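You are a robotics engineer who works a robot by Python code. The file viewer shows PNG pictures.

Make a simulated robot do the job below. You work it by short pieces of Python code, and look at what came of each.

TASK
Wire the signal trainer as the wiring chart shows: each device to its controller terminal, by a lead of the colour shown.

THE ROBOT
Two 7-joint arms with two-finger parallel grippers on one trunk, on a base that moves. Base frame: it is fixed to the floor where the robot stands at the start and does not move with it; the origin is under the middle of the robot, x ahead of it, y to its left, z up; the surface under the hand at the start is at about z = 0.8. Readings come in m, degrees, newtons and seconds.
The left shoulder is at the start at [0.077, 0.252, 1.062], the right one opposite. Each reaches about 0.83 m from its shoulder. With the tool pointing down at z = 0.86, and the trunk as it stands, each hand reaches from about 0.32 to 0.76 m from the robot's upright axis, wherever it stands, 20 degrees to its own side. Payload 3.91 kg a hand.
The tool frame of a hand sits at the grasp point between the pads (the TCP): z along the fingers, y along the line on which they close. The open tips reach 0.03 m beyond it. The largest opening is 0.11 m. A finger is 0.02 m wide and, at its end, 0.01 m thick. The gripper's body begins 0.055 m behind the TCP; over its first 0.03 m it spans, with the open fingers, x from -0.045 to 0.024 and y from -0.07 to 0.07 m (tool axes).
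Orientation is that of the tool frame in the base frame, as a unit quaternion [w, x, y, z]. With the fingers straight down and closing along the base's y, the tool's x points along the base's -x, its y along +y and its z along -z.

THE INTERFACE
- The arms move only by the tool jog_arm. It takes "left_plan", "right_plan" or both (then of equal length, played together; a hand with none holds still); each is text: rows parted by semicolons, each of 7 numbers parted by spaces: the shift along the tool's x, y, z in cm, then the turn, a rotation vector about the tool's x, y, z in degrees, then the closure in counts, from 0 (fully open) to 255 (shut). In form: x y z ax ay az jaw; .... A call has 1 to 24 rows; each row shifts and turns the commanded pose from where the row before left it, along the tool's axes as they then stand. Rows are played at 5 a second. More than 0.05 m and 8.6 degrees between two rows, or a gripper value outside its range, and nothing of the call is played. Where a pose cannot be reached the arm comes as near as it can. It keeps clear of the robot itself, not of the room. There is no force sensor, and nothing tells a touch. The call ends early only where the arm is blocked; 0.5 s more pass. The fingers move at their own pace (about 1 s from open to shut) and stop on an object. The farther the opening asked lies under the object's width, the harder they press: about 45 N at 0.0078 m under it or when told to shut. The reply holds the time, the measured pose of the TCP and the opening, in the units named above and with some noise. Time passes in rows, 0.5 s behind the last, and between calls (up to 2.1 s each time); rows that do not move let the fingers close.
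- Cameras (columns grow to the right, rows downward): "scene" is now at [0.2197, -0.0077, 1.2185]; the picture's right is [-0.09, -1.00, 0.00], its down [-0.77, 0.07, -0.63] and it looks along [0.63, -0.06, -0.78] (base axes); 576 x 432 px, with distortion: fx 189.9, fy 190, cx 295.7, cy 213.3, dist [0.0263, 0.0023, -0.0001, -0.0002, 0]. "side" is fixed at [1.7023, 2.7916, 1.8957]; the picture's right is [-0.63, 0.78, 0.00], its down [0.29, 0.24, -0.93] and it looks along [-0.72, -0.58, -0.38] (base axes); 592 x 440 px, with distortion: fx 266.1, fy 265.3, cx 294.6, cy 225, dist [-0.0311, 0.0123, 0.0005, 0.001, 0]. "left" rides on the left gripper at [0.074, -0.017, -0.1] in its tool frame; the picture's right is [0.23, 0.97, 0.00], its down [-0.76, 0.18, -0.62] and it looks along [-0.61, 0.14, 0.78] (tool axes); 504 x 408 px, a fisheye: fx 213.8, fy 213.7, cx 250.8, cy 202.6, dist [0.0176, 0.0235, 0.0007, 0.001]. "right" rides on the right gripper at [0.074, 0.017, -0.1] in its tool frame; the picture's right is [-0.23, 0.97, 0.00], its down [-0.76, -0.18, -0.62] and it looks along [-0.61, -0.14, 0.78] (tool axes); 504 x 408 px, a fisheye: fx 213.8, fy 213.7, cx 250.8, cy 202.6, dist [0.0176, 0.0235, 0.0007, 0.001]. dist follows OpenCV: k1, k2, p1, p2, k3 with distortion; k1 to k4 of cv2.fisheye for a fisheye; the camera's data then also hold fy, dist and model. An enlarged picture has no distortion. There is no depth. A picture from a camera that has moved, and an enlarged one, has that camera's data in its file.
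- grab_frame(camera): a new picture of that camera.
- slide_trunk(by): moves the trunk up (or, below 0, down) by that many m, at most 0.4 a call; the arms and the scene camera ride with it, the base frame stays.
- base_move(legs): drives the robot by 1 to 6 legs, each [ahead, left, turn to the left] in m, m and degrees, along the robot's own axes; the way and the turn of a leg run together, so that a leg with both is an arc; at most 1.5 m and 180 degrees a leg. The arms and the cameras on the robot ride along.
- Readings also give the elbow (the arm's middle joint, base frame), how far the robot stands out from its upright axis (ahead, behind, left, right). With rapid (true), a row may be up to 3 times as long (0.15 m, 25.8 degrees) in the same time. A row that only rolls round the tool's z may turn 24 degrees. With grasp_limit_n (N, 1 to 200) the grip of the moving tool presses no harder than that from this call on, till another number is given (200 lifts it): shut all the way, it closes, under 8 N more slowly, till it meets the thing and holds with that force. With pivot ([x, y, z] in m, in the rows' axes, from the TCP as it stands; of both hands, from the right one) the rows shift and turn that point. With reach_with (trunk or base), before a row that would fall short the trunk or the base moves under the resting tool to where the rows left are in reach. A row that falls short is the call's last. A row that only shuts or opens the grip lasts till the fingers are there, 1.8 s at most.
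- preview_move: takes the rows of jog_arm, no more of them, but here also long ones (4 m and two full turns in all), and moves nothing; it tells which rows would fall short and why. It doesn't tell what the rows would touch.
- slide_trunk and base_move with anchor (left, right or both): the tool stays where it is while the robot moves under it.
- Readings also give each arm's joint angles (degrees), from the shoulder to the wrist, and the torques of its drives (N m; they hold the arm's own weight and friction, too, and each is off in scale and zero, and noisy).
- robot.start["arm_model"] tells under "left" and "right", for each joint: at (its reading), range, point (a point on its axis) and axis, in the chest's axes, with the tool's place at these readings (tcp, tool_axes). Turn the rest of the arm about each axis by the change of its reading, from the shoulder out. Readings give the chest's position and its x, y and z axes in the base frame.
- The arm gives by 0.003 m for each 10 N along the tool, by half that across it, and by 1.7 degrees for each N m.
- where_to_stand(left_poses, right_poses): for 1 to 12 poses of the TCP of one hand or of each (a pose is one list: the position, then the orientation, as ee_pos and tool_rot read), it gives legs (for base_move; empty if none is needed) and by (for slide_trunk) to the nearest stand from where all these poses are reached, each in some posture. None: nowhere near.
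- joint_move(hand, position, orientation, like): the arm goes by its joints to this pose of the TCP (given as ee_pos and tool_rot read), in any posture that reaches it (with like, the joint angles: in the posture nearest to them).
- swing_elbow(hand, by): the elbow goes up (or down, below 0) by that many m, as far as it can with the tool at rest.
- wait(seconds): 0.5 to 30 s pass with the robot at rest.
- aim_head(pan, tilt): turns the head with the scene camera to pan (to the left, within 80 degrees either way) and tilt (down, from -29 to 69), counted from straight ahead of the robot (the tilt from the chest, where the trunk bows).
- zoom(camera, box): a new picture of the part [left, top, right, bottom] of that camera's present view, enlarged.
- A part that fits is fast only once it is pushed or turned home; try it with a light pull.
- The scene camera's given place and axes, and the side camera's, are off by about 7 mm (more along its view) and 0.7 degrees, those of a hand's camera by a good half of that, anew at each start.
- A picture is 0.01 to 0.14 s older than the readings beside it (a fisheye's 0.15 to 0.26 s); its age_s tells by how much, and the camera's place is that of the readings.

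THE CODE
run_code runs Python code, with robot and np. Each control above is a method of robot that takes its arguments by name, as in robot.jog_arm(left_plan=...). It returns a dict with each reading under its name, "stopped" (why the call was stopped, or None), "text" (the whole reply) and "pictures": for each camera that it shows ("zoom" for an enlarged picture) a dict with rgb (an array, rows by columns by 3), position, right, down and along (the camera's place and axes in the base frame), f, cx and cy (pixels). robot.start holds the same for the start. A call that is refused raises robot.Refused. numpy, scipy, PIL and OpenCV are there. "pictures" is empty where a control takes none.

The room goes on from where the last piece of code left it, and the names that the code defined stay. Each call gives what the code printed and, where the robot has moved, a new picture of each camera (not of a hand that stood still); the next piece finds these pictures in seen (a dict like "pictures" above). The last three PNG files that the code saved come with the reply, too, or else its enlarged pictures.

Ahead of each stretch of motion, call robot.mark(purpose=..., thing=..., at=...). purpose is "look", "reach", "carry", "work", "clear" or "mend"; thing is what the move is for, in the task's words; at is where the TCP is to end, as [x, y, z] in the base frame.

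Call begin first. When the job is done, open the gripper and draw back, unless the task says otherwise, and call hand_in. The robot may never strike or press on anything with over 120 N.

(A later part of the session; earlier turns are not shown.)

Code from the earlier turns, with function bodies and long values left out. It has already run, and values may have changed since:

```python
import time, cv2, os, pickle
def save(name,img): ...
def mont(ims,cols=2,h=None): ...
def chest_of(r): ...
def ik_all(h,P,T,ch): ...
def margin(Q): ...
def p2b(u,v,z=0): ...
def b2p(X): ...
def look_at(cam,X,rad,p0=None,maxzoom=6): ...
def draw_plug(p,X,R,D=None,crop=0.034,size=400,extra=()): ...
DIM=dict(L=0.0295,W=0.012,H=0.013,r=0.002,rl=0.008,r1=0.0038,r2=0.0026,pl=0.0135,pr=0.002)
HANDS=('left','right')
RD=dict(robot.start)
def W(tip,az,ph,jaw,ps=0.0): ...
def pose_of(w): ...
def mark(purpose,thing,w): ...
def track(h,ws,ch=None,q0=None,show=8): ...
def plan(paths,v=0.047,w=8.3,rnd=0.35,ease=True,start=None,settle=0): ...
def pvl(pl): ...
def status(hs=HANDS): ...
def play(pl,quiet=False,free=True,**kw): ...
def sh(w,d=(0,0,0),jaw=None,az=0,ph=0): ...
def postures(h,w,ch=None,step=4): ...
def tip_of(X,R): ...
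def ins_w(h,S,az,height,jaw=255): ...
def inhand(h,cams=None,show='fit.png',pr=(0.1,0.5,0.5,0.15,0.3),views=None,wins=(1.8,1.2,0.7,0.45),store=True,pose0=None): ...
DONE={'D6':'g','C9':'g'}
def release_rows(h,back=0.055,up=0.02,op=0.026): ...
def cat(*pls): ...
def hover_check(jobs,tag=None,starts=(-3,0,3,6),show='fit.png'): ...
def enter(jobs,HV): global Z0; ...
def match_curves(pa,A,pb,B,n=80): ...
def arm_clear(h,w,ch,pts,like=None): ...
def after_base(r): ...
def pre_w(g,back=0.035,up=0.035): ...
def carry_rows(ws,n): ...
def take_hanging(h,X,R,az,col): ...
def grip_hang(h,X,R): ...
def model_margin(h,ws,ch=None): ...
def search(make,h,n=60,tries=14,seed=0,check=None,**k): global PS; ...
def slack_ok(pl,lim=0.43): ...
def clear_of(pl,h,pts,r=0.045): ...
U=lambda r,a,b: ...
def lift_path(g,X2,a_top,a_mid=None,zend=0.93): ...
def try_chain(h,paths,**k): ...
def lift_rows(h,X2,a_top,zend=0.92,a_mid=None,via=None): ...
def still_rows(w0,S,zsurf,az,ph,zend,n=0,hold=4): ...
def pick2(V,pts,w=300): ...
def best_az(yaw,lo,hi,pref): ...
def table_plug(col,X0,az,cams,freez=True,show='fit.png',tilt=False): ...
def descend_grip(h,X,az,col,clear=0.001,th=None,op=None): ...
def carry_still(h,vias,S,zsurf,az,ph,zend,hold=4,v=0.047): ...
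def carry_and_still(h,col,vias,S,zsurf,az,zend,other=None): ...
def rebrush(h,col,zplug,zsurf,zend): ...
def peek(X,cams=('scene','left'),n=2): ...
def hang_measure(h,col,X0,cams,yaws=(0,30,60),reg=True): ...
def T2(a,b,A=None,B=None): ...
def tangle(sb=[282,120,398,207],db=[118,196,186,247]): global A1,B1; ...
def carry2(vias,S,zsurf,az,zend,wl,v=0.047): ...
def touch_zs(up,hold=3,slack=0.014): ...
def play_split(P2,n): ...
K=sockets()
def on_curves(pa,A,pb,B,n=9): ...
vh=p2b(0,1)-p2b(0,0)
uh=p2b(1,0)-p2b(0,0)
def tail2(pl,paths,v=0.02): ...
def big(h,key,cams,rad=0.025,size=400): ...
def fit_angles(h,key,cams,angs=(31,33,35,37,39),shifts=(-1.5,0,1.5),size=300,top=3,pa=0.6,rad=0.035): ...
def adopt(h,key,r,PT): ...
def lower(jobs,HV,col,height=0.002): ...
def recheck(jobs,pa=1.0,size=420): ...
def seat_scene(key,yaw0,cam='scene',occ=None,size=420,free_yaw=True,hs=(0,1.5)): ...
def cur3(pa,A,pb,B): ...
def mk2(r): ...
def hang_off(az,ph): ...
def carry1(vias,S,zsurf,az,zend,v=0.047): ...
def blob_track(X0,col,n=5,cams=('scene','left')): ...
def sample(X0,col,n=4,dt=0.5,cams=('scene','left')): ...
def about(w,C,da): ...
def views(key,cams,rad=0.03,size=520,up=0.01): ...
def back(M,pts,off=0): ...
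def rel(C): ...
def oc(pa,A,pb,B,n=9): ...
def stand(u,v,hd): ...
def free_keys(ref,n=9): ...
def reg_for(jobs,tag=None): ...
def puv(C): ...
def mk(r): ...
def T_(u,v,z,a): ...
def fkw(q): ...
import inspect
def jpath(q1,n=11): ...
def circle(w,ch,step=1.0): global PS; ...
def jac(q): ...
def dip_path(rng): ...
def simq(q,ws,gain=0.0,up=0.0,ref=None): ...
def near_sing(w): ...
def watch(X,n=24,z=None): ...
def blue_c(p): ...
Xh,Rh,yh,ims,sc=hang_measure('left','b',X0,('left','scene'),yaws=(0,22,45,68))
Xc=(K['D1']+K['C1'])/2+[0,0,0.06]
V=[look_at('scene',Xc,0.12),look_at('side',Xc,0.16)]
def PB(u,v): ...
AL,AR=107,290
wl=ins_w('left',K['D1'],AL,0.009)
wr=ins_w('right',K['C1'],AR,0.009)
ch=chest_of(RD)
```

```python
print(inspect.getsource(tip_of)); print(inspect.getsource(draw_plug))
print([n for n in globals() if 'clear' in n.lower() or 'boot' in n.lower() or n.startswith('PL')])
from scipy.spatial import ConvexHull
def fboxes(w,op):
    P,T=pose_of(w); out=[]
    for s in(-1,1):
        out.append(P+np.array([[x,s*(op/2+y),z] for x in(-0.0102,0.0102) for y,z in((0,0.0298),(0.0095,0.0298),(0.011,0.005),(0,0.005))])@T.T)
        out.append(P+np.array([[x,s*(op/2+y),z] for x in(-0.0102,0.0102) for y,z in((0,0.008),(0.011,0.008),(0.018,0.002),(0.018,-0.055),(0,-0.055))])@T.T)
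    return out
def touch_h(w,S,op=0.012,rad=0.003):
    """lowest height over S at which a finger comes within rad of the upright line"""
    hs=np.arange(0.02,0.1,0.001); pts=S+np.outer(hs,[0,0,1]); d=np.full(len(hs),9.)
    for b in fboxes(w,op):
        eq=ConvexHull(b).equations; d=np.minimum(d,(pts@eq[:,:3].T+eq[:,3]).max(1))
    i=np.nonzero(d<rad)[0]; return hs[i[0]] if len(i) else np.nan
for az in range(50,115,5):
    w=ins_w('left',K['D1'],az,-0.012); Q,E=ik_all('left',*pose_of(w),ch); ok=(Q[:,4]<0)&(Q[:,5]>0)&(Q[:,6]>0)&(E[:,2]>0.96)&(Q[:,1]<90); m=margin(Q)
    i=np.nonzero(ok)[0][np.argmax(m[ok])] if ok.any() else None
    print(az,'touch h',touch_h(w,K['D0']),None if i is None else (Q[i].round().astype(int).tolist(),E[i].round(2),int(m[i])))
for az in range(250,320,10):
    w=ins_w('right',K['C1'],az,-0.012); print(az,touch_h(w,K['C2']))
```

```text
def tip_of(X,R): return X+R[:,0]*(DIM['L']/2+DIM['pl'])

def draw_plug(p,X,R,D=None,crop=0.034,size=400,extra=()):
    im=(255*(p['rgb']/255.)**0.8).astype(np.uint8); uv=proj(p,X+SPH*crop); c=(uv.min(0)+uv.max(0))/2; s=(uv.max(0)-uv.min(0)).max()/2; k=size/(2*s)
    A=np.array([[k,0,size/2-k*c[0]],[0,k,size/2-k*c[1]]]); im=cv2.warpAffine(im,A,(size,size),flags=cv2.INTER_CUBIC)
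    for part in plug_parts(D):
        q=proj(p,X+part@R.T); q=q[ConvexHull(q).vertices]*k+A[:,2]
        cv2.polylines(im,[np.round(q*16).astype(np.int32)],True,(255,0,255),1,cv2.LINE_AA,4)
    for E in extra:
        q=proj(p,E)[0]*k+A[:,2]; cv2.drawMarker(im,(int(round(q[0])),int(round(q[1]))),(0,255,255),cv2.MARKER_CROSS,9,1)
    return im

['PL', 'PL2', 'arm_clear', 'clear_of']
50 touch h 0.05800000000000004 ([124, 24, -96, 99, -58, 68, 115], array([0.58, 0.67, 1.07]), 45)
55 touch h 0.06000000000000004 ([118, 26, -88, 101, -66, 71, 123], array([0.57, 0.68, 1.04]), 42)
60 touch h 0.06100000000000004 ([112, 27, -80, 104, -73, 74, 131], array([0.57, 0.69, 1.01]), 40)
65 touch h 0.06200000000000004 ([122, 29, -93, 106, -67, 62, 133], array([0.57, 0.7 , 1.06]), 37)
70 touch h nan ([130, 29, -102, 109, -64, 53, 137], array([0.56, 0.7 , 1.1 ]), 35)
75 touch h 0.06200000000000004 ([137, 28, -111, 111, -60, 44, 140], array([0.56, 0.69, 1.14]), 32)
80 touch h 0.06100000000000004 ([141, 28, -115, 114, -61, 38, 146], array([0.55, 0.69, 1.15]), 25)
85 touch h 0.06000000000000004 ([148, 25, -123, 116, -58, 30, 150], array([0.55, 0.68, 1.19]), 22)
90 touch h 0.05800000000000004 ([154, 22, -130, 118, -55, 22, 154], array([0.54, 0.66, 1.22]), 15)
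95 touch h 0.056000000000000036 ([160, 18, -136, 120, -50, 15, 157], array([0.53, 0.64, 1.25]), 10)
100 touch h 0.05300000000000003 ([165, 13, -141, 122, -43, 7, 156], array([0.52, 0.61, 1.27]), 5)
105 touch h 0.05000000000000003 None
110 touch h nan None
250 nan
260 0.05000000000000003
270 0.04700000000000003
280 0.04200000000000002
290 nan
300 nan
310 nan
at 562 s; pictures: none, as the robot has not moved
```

```python
print(DIM)
for az in (55,60,65,70,75,80,85,90):
    w=ins_w('left',K['D1'],az,0.009); P,T=pose_of(w); c=P+T@np.array([0.074,-0.017,-0.1]); d=K['D1']-c; s=(b2p(K['D0'])[1]-b2p(c)[1])/(b2p(K['D1'])[1]-b2p(c)[1]); Y=c+d*s
    print(az,'sight passes D0 at du %.3f h %.3f'%(b2p(Y)[0]+0.05,Y[2]-K['D0'][2]),'cam',b2p(c).round(3),round(c[2]-K['D0'][2],3))
for az in (285,290,295,300):
    w=ins_w('right',K['C1'],az,0.009); P,T=pose_of(w); c=P+T@np.array([0.074,0.017,-0.1]); d=K['C1']-c; s=(b2p(K['C2'])[1]-b2p(c)[1])/(b2p(K['C1'])[1]-b2p(c)[1]); Y=c+d*s
    print(az,'sight passes C2 at du %.3f h %.3f'%(b2p(Y)[0]-0.05,Y[2]-K['D0'][2]),'cam',b2p(c).round(3),round(c[2]-K['D0'][2],3))
```

```text
{'L': 0.0293, 'W': 0.0123, 'H': 0.0123, 'r': 0.0024, 'rl': 0.008, 'r1': 0.0038, 'r2': 0.0026, 'pl': 0.0135, 'pr': 0.002}
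55 sight passes D0 at du 0.007 h 0.036 cam [-0.031  0.297] 0.101
60 sight passes D0 at du 0.003 h 0.036 cam [-0.042  0.298] 0.101
65 sight passes D0 at du -0.001 h 0.036 cam [-0.054  0.298] 0.101
70 sight passes D0 at du -0.005 h 0.036 cam [-0.066  0.297] 0.101
75 sight passes D0 at du -0.010 h 0.036 cam [-0.077  0.295] 0.101
80 sight passes D0 at du -0.014 h 0.037 cam [-0.088  0.293] 0.101
85 sight passes D0 at du -0.019 h 0.038 cam [-0.1    0.289] 0.101
90 sight passes D0 at du -0.024 h 0.040 cam [-0.11   0.284] 0.101
285 sight passes C2 at du 0.024 h 0.038 cam [0.114 0.04 ] 0.1
290 sight passes C2 at du 0.029 h 0.040 cam [0.124 0.046] 0.1
295 sight passes C2 at du 0.035 h 0.042 cam [0.134 0.053] 0.1
300 sight passes C2 at du 0.042 h 0.045 cam [0.144 0.06 ] 0.1
at 562 s; pictures: none, as the robot has not moved
```

```python
AL,AR=84,290
wl=ins_w('left',K['D1'],AL,0.009); wr=ins_w('right',K['C1'],AR,0.009)
Lw=[ins_w('left',PB(-0.055,0.315),68,0.072),ins_w('left',PB(-0.115,0.265),78,0.075),ins_w('left',PB(-0.115,0.19),AL,0.065),ins_w('left',PB(-0.08,0.166),AL,0.045)]
def mk(r):
    return {'right':[W([U(r,.70,.77),U(r,.36,.45),U(r,1.22,1.33)],U(r,355,400),U(r,25,62),255),W([U(r,.70,.76),U(r,.27,.34),U(r,1.10,1.16)],U(r,296,330),U(r,-28,0),255),
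                     ins_w('right',PB(0.062,0.177),AR,0.165),ins_w('right',PB(0.062,0.177),AR,0.075)],'left':Lw}
pl=search(mk,'right',check=lambda p:slack_ok(p,0.44))
pl=tail2(pl,{'left':[ins_w('left',PB(-0.056,0.165),AL,0.026),wl],'right':[ins_w('right',PB(0.054,0.168),AR,0.04),wr]})
print(len(pl['left']),pvl(pl))
track('right',pl['right']); track('left',pl['left'])
d=np.linalg.norm(pl['left'][:,:3]-pl['right'][:,:3],axis=1); print(d.round(2))
```

```text
try 0 of 60 rows 23 margin 8
    [  0.76   0.36   1.24 383.63  54.19   0.   255.  ]
    [  0.74   0.28   1.11 313.2   -5.17   0.   255.  ]
    [  0.73   0.27   1.04 290.   -33.4    0.58 255.  ]
    [  0.73   0.27   0.95 290.   -33.4    0.58 255.  ]
30 every row is in reach
    ([140, -7, -41, 71, 57, -72, -156], [0.59, 0.12, 1.19], 16, 6)
    ([137, 0, -46, 84, 52, -94, -138], [0.6, 0.08, 1.17], 20, 9)
    ([147, 5, -64, 81, 68, -102, -120], [0.58, 0.06, 1.22], 13, 15)
    ([157, 3, -82, 69, 91, -103, -106], [0.55, 0.07, 1.26], 11, 8)
    ([159, 1, -94, 60, 110, -105, -95], [0.55, 0.08, 1.27], 10, 11)
    ([157, 6, -100, 60, 126, -102, -80], [0.56, 0.05, 1.25], 13, 8)
    ([148, 19, -95, 71, 131, -92, -63], [0.58, -0.02, 1.2], 22, 10)
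    ([138, 31, -99, 86, 132, -71, -58], [0.58, -0.09, 1.15], 31, 7)
    ([134, 33, -101, 91, 128, -65, -59], [0.58, -0.1, 1.12], 36, 3)
    ([131, 34, -102, 93, 125, -62, -59], [0.58, -0.11, 1.1], 38, 0)
    ([131, 34, -102, 93, 125, -62, -59], [0.58, -0.11, 1.1], 38, 0)
    ([114, 39, -70, 89, -66, 94, 112], [0.54, 0.74, 1.04], 21, 2)
    ([114, 43, -69, 98, -65, 90, 121], [0.52, 0.76, 1.04], 25, 4)
    ([114, 45, -67, 105, -65, 87, 128], [0.51, 0.78, 1.04], 28, 3)
    ([113, 47, -66, 110, -66, 84, 135], [0.5, 0.78, 1.04], 30, 3)
    ([111, 48, -64, 116, -67, 82, 141], [0.5, 0.79, 1.03], 27, 3)
    ([110, 48, -62, 121, -70, 81, 149], [0.5, 0.79, 1.03], 22, 3)
    ([111, 44, -64, 126, -75, 77, 160], [0.51, 0.77, 1.03], 11, 7)
    ([116, 36, -75, 124, -81, 69, 168], [0.54, 0.73, 1.04], 3, 6)
    ([113, 32, -75, 117, -84, 69, 165], [0.55, 0.71, 1.02], 7, 3)
    ([110, 32, -76, 116, -87, 69, 163], [0.55, 0.71, 1.01], 8, 0)
    ([110, 32, -76, 116, -87, 69, 163], [0.55, 0.71, 1.01], 8, 0)
[0.45 0.41 0.38 0.35 0.33 0.32 0.31 0.3  0.29 0.28 0.27 0.27 0.26 0.26 0.25 0.24 0.24 0.23 0.22 0.21 0.19 0.16 0.15 0.13 0.12 0.11 0.1  0.1  0.1  0.1 ]
at 562 s; pictures: scene, side
```

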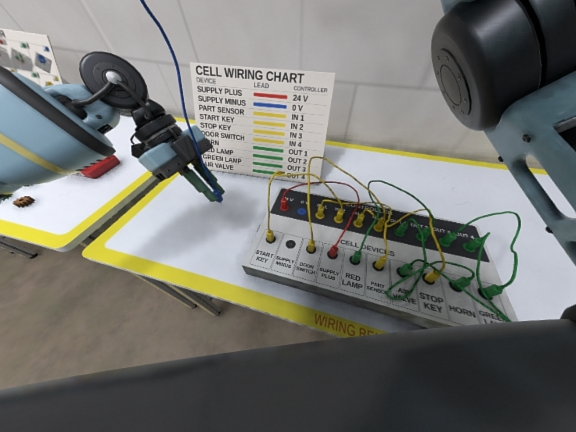

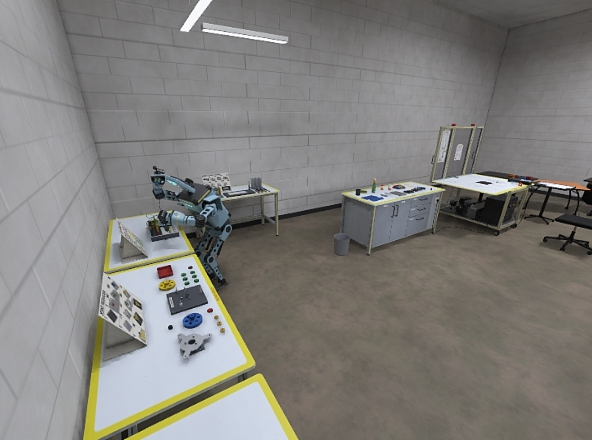

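```python
AL=81; wl=ins_w('left',K['D1'],AL,0.009)
Lw=[ins_w('left',PB(-0.055,0.315),66,0.072),ins_w('left',PB(-0.112,0.265),73,0.075),ins_w('left',PB(-0.112,0.19),77,0.065),ins_w('left',PB(-0.08,0.166),80,0.045)]
pl=search(mk,'right',check=lambda p:slack_ok(p,0.44))
pl=tail2(pl,{'left':[ins_w('left',PB(-0.056,0.165),AL,0.026),wl],'right':[ins_w('right',PB(0.054,0.168),AR,0.04),wr]})
t=pvl(pl); print(t); assert 'every row' in t
mark('carry','blue lead: SUPPLY MINUS to 0 V',wr)
play(pl)
jobs={'left':('D1',('left','scene')),'right':('C1',('right','scene'))}
HV=hover_check(jobs)
```

```text
try 0 of 60 rows 23 margin 8
    [  0.76   0.36   1.24 383.63  54.19   0.   255.  ]
    [  0.74   0.28   1.11 313.2   -5.17   0.   255.  ]
    [  0.73   0.27   1.04 290.   -33.4    0.58 255.  ]
    [  0.73   0.27   0.95 290.   -33.4    0.58 255.  ]
every row is in reach
right tip [0.719  0.2589 0.8841] ang [289.87 -33.35   0.36] open 0.0116 q [117, 34, -84, 93, 112, -72, -52] elbow z 1.0485
left tip [0.623  0.2958 0.8874] ang [ 81.   -33.67  -0.12] open 0.0116 q [111, 32, -77, 115, -84, 69, 159] elbow z 1.015
t 569.3 chest [0.258, 0.2968, 1.0757] base [0.1993, 0.2952, 2.2]
right miss mm [-0.   0.5  1.3] deg [-0.13  0.05 -0.22] off [-2.7  0.3 -1.9]
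left miss mm [-0.2  0.8  2.1] deg [-0.    0.21  0.14] off [-1.5  0.9 -2.3]
left sees 5 sockets, mean offset mm [ 1.33 -0.42] spread [0.07 0.14]
left registered: shift [-1.36  0.29  0.04] turn [ 0.04 -0.03 -0.01]
right sees 2 sockets, mean offset mm [0.43 1.5 ] spread [0.61 0.51]
right registered: shift [-1.51  0.06 -0.91] turn [-0.06 -0.02 -0.04]
scene sees 8 sockets, mean offset mm [0.33 0.15] spread [0.03 0.08]
scene registered: shift [-0.31 -0.11 -0.37] turn [-0.   -0.03 -0.02]
   start 0 score 1.30 [0.68 0.63] in tool [-0.57 -0.1  27.66] angle 34.3
left D1 pin - socket mm [-1.52  1.15 11.04] axis [-0.001  0.012 -1.   ]
   start 0 score 1.56 [0.8  0.76] in tool [-6.78 -0.14 29.2 ] angle 32.5
right C1 pin - socket mm [-1.54  0.7   8.9 ] axis [-0.003  0.014 -1.   ]
at 569 s; pictures: scene, right, left, side, fit.png
```

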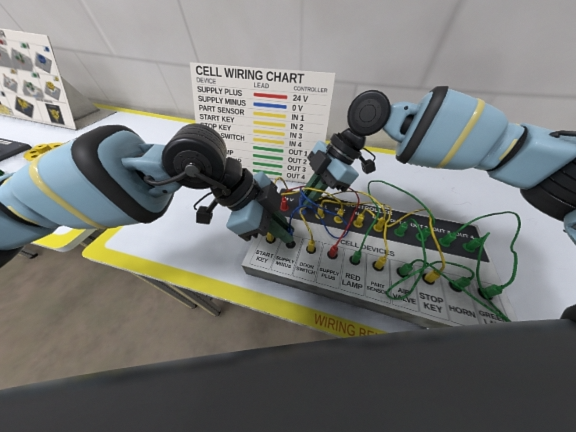

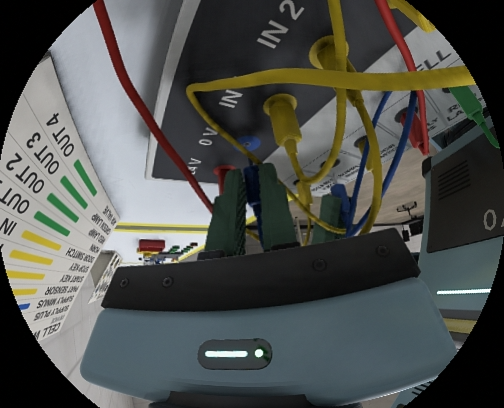

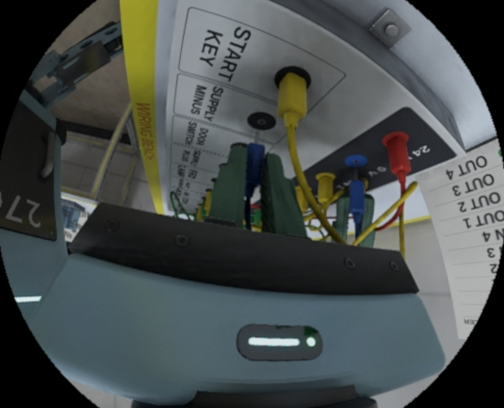

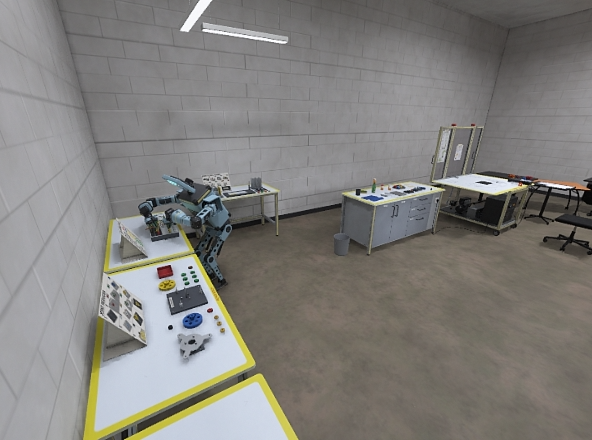

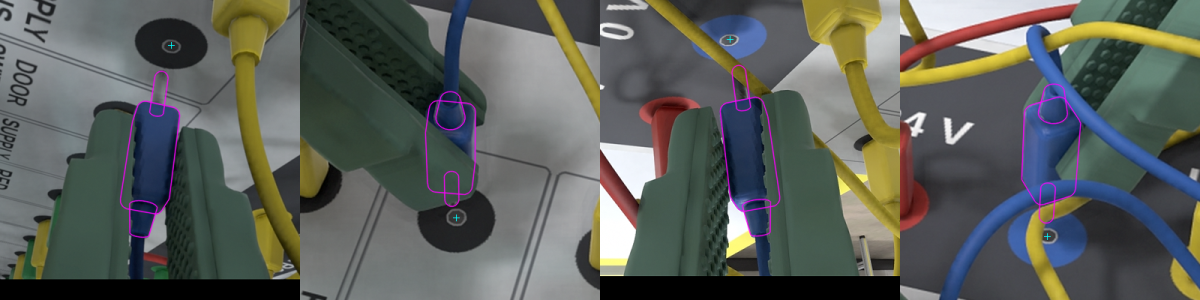

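```python
V,Ms=views('C1',('right','scene','left'),rad=0.045,size=600,up=0.02)
```

```text
at 569 s; pictures: a.png
```

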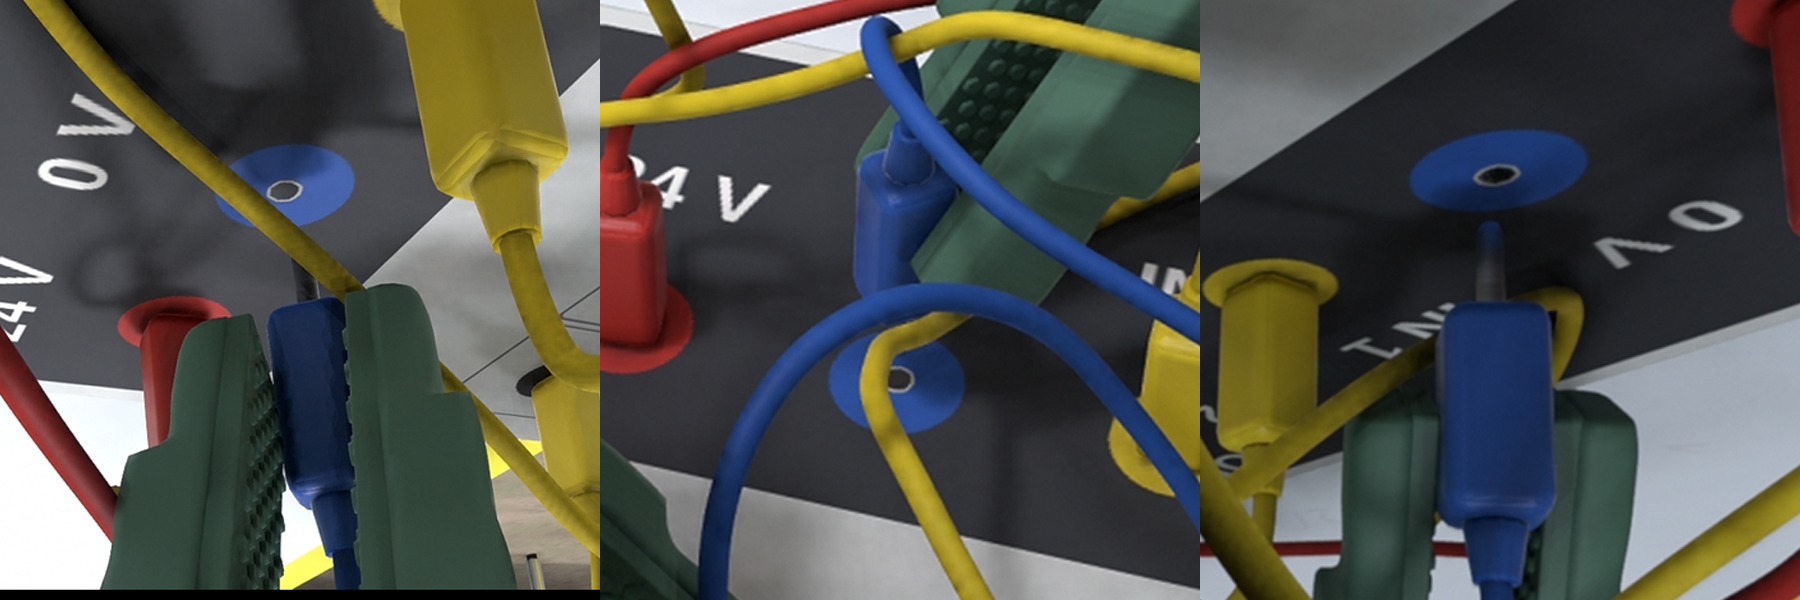

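```python
jobs={'left':('D1',('left','scene')),'right':('C1',('right','scene','left'))}
HV=hover_check(jobs,starts=(0,))
ok=all(np.hypot(*HV[h][0][:2])<0.004 for h in jobs); assert ok
lower(jobs,HV,'b')
HV=recheck(jobs)
```

```text
left sees 5 sockets, mean offset mm [ 1.34 -0.42] spread [0.06 0.12]
left registered: shift [-1.36  0.31  0.02] turn [ 0.04 -0.03 -0.01]
right sees 1 sockets, mean offset mm [1.04 0.98] spread [0. 0.]
right registered: shift [-1.04 -0.69 -0.2 ] turn [-0.02  0.02  0.03]
scene sees 8 sockets, mean offset mm [0.32 0.16] spread [0.03 0.07]
scene registered: shift [-0.34 -0.12 -0.34] turn [-0.   -0.03 -0.01]
   start 0 score 1.30 [0.68 0.62] in tool [-0.57 -0.05 27.66] angle 34.3
left D1 pin - socket mm [-1.5   1.18 11.04] axis [-0.002  0.013 -1.   ]
   start 0 score 2.39 [0.8  0.76 0.83] in tool [-7.01 -0.15 30.21] angle 32.0
right C1 pin - socket mm [-1.7   0.87  9.02] axis [-0.01   0.022 -1.   ]
left sees 5 sockets, mean offset mm [-0.57  0.86] spread [0.21 0.23]
left registered: shift [ 0.39 -0.39  0.33] turn [ 0.04 -0.08 -0.07]
right sees 1 sockets, mean offset mm [ 1.83 -0.42] spread [0. 0.]
right registered: shift [-1.54 -0.07  0.3 ] turn [0.01 0.03 0.04]
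scene sees 5 sockets, mean offset mm [0.33 0.02] spread [0.04 0.05]
scene registered: shift [-0.26  0.   -0.15] turn [-0.   -0.   -0.01]
   start 0 score 1.40 [0.73 0.68] in tool [-0.47 -0.16 27.86] angle 34.4
left D1 pin - socket mm [-0.05  0.95  0.25] axis [ 0.004 -0.001 -1.   ]
   start 0 score 2.17 [0.8  0.69 0.69] in tool [-6.4  -0.09 29.37] angle 31.9
right C1 pin - socket mm [-0.62  0.65  1.6 ] axis [-0.001  0.005 -1.   ]
at 570 s; pictures: scene, right, left, side, fit.png
```

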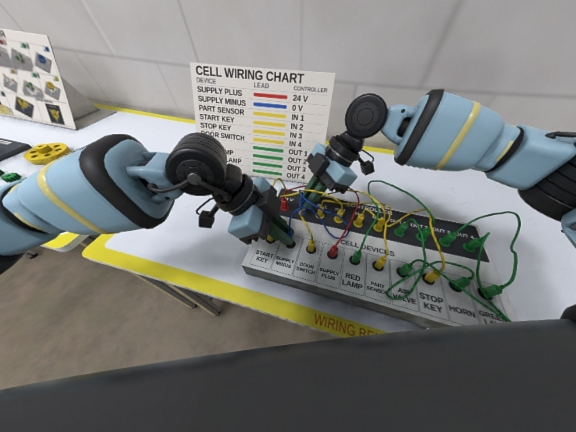

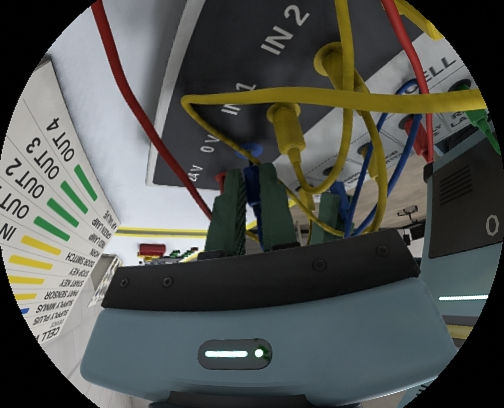

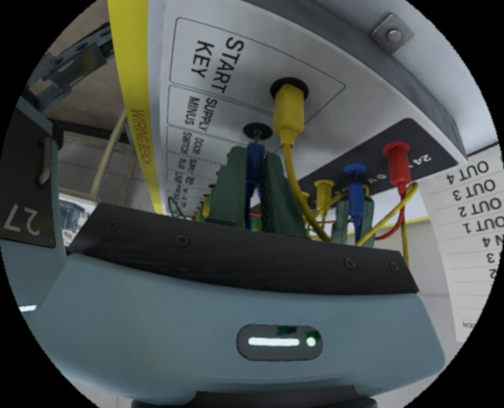

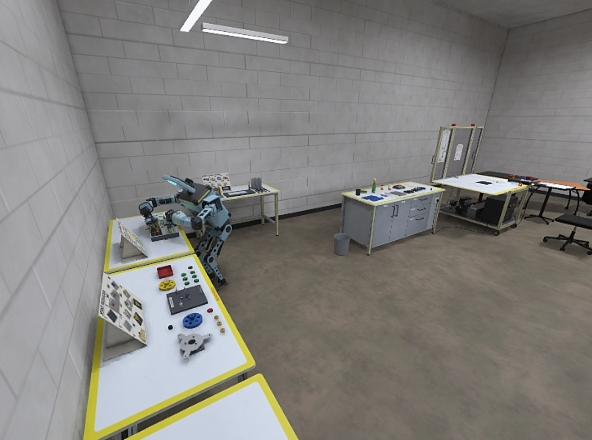

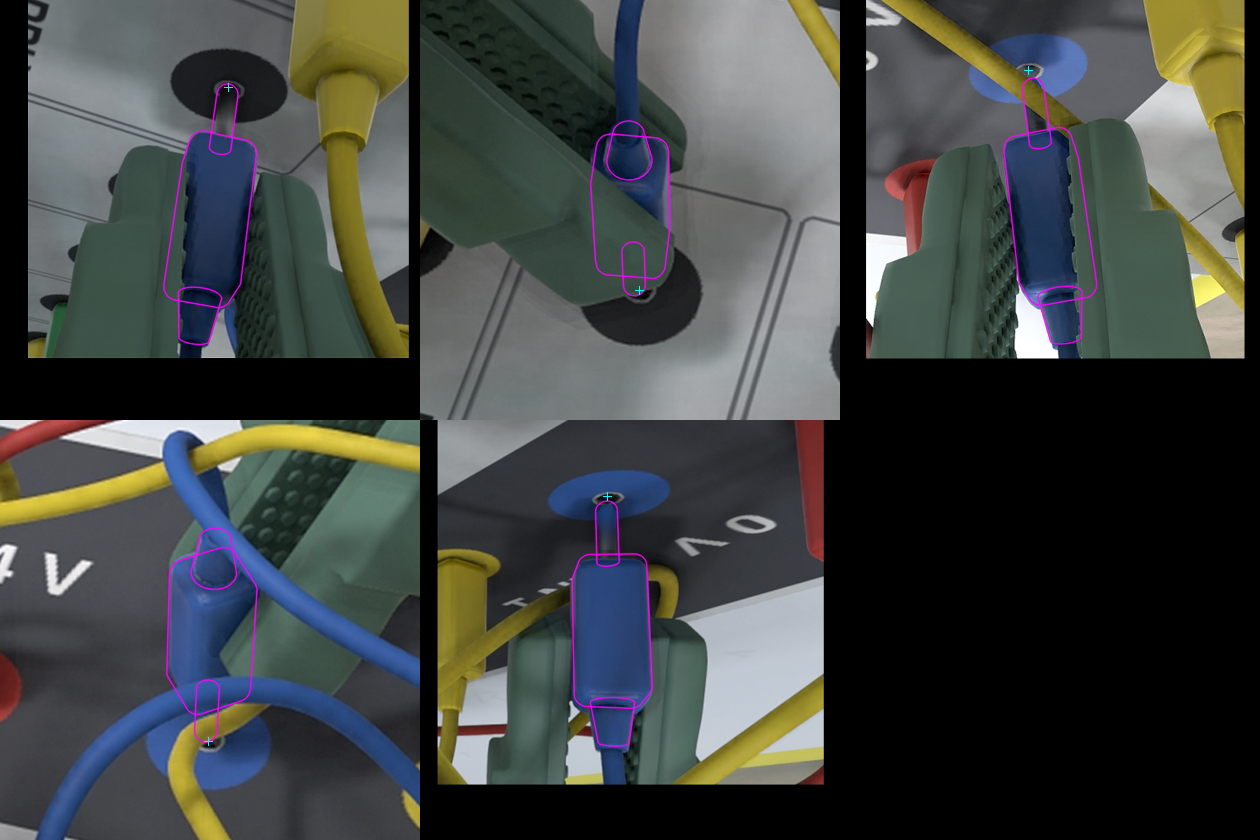

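```python
res_=enter(jobs,HV); print(res_)
```

```text
entered {'left': np.float64(3.51), 'right': np.float64(5.43)} {'left': array([-1.52, -1.11]), 'right': array([-0.96,  1.74])}
pushed {'left': np.float64(13.0), 'right': np.float64(14.68)}
left sees 4 sockets, mean offset mm [ 0.68 -1.04] spread [0.09 0.21]
left registered: shift [-0.6   0.92 -0.1 ] turn [ 0.02 -0.06 -0.07]
right sees 2 sockets, mean offset mm [ 3.42 -0.7 ] spread [1.16 0.35]
right registered: shift [-1.44 -0.32  1.06] turn [-0.    0.08  0.01]
scene sees 4 sockets, mean offset mm [0.4  0.03] spread [0.04 0.05]
scene registered: shift [-0.25 -0.03 -0.18] turn [-0.01  0.01 -0.  ]
left D1 front face - socket mm [ 0.18 -0.02  0.15] change [ 0.17 -0.05  0.05 -0.35 -0.47 -0.07] err 0.10
right C1 front face - socket mm [-0.14  0.53  0.25] change [ 0.02  0.1   0.6   0.18 -0.3   0.03] err 0.11
True
at 573 s; pictures: scene, right, left, side, fit.png
```

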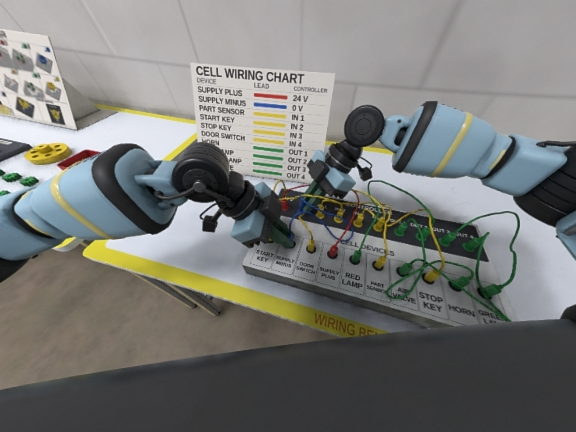

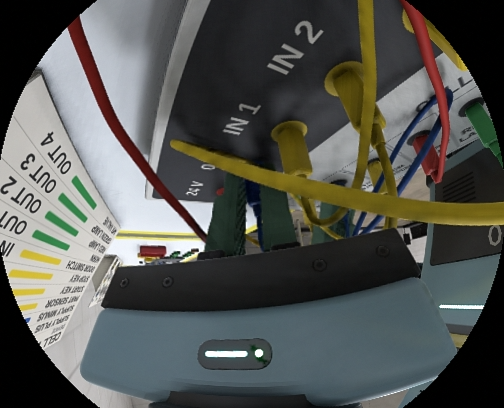

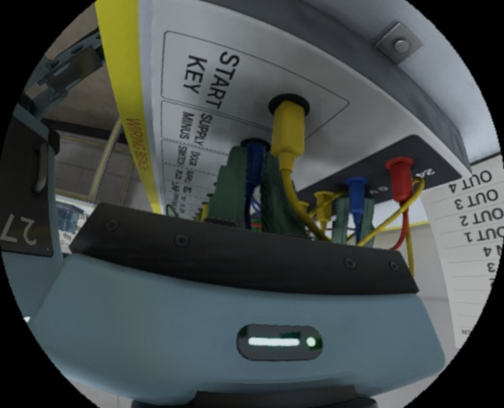

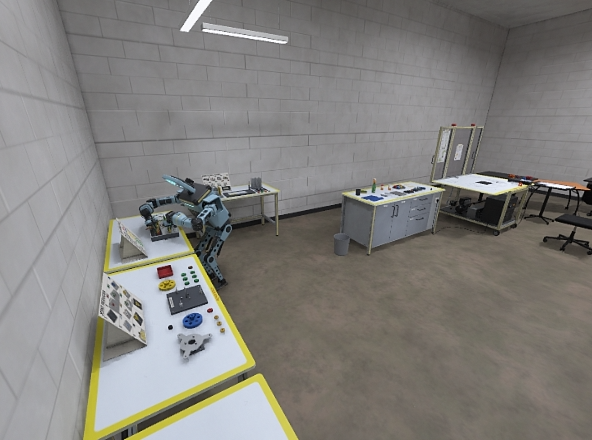

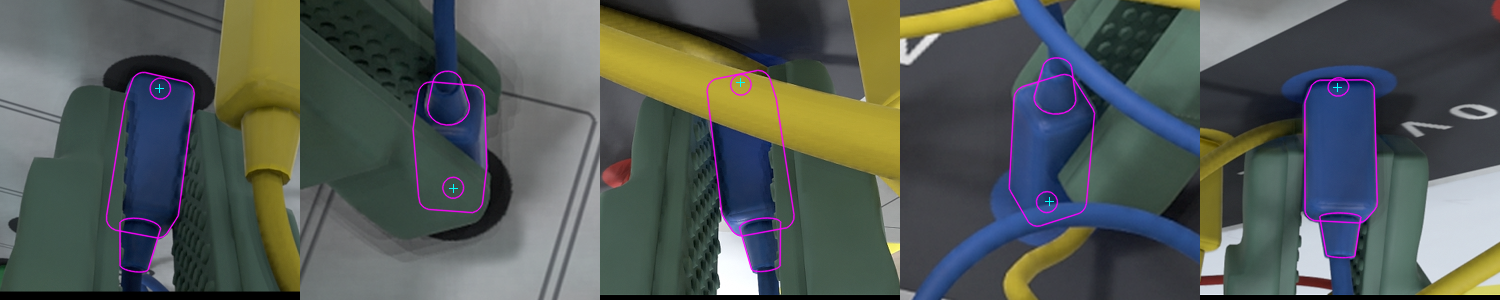

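```python
DONE.update({'D1':'b','C1':'b'}) if isinstance(DONE,dict) else None
print(DONE)
tangle(sb=[235,115,405,265],db=[122,192,190,245])
```

```text
{'D6': 'g', 'C9': 'g', 'C8': 'g', 'D9': 'g', 'C6': 'g', 'D8': 'g', 'C4': 'y', 'D7': 'y', 'C2': 'y', 'D5': 'y', 'D4': 'g', 'C7': 'g', 'C0': 'r', 'D3': 'r', 'D2': 'y', 'C5': 'y', 'D0': 'y', 'C3': 'y', 'D1': 'b', 'C1': 'b'}
at 573 s; pictures: a.png, b.png
```

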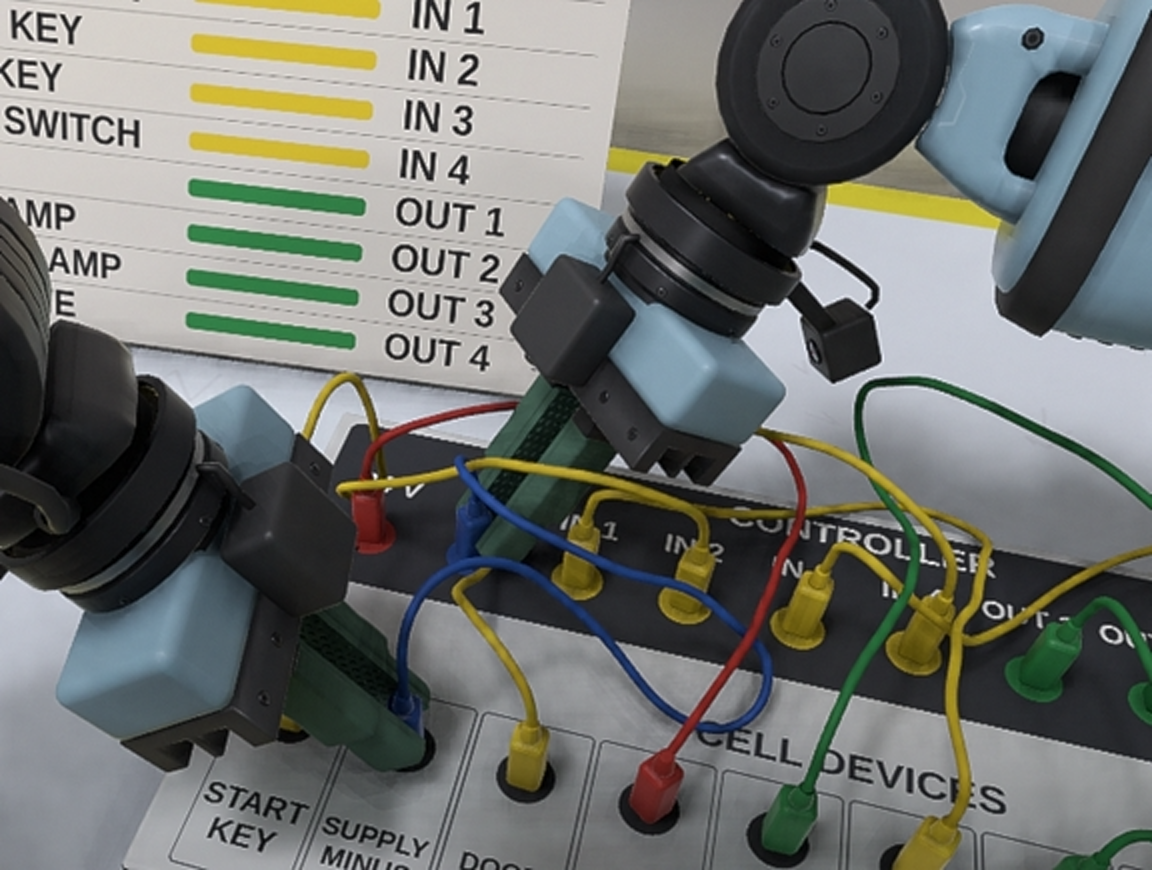

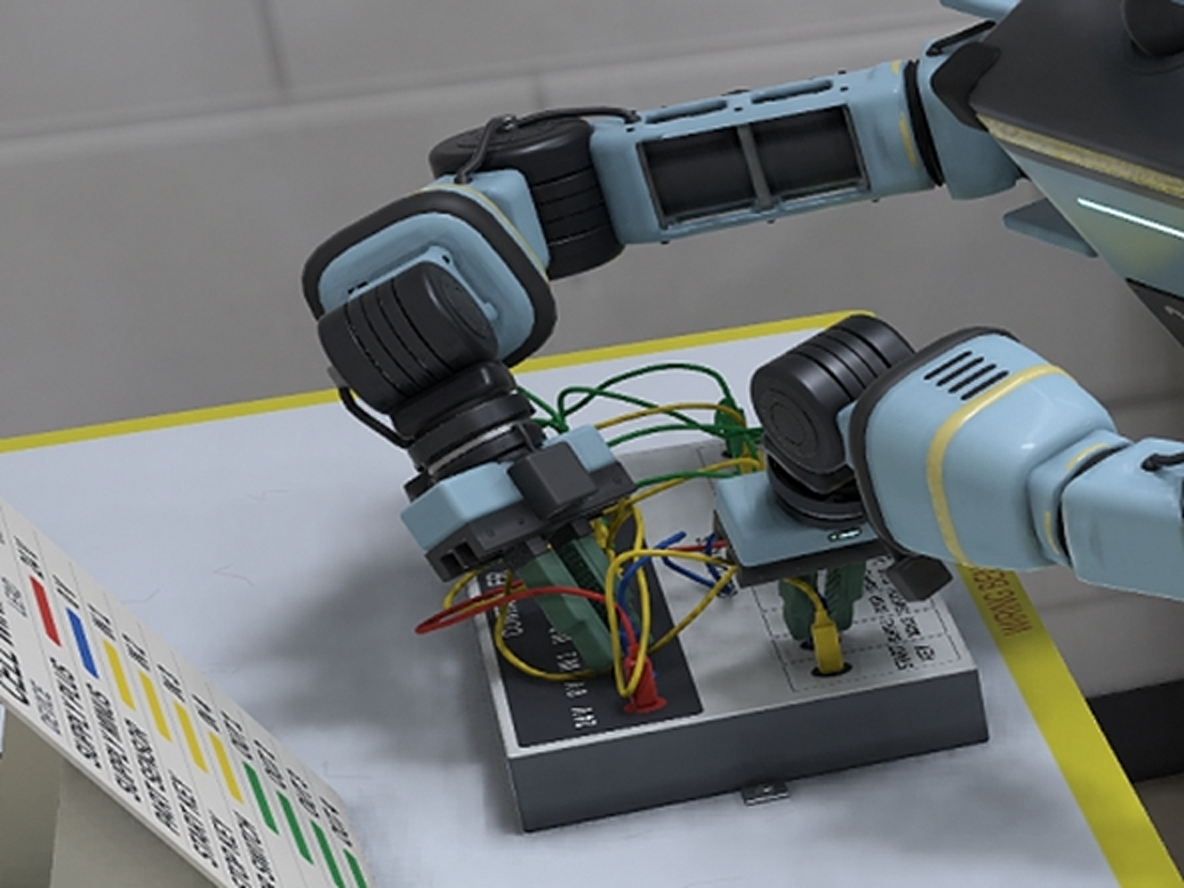

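```python
rel={'left':release_rows('left',0.05,0.02,0.022),'right':release_rows('right',0.062,0.012,0.022)}
A={h:np.array(rel[h][0]) for h in HANDS}
l1,r1=rel['left'][1],rel['right'][1]
l2=sh(l1,vh*0.035+[0,0,0.06]) if len(vh)==3 else sh(l1,np.r_[vh*0.035,0.06])
v3=np.r_[vh[:2],0]; u3=np.r_[uh[:2],0]
l2=sh(l1,v3*0.04+[0,0,0.055]); l3=sh(l1,v3*0.13-u3*0.01+[0,0,0.12],jaw=60); l3[3]=74
r2=sh(r1,-v3*0.025+u3*0.015+[0,0,0.09]); r3=sh(r1,-v3*0.24-u3*0.03+[0,0,0.175],jaw=60); r3[3]=280
B=plan({'left':[l1,l2,l3],'right':[r1,r2,r3]},v=0.035,start={h:rel[h][0][-1] for h in HANDS},ease=True,settle=1)
pl=cat(A,B); t=pvl(pl); print(len(pl['left']),t)
for k in range(len(pl['left'])): print([ (b2p(pl[h][k][:3]).round(3).tolist(),round(pl[h][k][2]-0.8508,3),int(pl[h][k][6])) for h in HANDS])
```

```text
17 every row is in reach
[([-0.05, 0.164], np.float64(0.012), 255), ([0.055, 0.161], np.float64(0.009), 255)]
[([-0.05, 0.164], np.float64(0.012), 204), ([0.055, 0.161], np.float64(0.009), 204)]
[([-0.05, 0.164], np.float64(0.012), 204), ([0.055, 0.161], np.float64(0.009), 204)]
[([-0.051, 0.17], np.float64(0.026), 204), ([0.059, 0.155], np.float64(0.023), 204)]
[([-0.054, 0.182], np.float64(0.054), 204), ([0.069, 0.143], np.float64(0.053), 204)]
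[([-0.055, 0.196], np.float64(0.079), 204), ([0.076, 0.133], np.float64(0.083), 204)]
[([-0.056, 0.21], np.float64(0.099), 204), ([0.082, 0.124], np.float64(0.114), 204)]
[([-0.056, 0.224], np.float64(0.118), 204), ([0.086, 0.112], np.float64(0.145), 204)]
[([-0.057, 0.239], np.float64(0.132), 60), ([0.084, 0.088], np.float64(0.167), 60)]
[([-0.058, 0.252], np.float64(0.144), 60), ([0.079, 0.06], np.float64(0.182), 60)]
[([-0.059, 0.265], np.float64(0.153), 60), ([0.073, 0.03], np.float64(0.195), 60)]
[([-0.061, 0.277], np.float64(0.162), 60), ([0.067, -0.0], np.float64(0.207), 60)]
[([-0.062, 0.29], np.float64(0.171), 60), ([0.061, -0.03], np.float64(0.219), 60)]
[([-0.064, 0.302], np.float64(0.18), 60), ([0.055, -0.06], np.float64(0.23), 60)]
[([-0.065, 0.315], np.float64(0.189), 60), ([0.048, -0.09], np.float64(0.242), 60)]
[([-0.066, 0.321], np.float64(0.194), 60), ([0.045, -0.105], np.float64(0.248), 60)]
[([-0.066, 0.321], np.float64(0.194), 60), ([0.045, -0.105], np.float64(0.248), 60)]
at 573 s; pictures: scene, side
```

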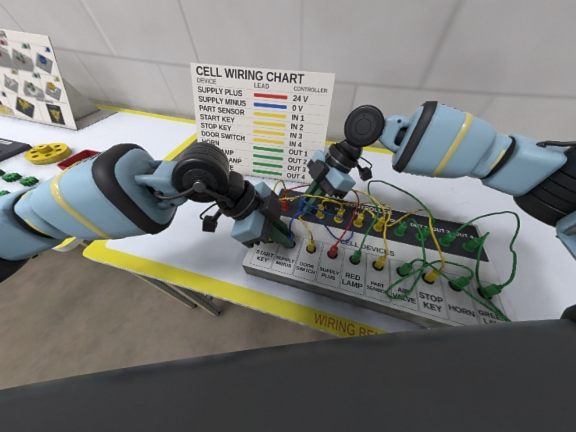

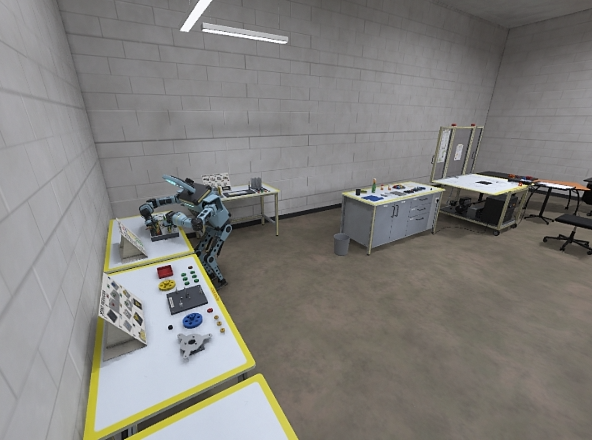

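```python
l2=sh(l1,v3*0.02-u3*0.035+[0,0,0.07]); l2[3]=76
l3=sh(l1,v3*0.14-u3*0.04+[0,0,0.145],jaw=60); l3[3]=72
B=plan({'left':[l1,l2,l3],'right':[r1,r2,r3]},v=0.035,start={h:rel[h][0][-1] for h in HANDS},ease=True,settle=2)
pl=cat(A,B); t=pvl(pl); print(len(pl['left']),t); assert 'every row' in t
mark('clear','blue lead',pl['right'][-1])
play(pl)
tangle(sb=[235,135,535,335],db=[122,192,190,245])
```

```text
18 every row is in reach
left tip [0.6355 0.4681 1.0707] ang [ 71.95 -34.57  -0.59] open 0.0841 q [122, 48, -59, 103, -55, 97, 136] elbow z 1.0922
right tip [0.6218 0.0112 1.1013] ang [280.41 -32.     0.73] open 0.0842 q [135, 70, -67, 104, 132, -103, -48] elbow z 1.112
t 576.8 chest [0.257, 0.2975, 1.0828] base [0.1993, 0.2953, 2.2]
left miss mm [ 0.  -0.9  1.1] deg [-0.05 -0.15  0.11] off [ 0.2  0.1 -1.5]
right miss mm [-1.7  0.2  2.3] deg [0.41 0.24 0.28] off [-0.5 -0.8 -2.8]
at 577 s; pictures: scene, right, left, side, a.png, b.png
```

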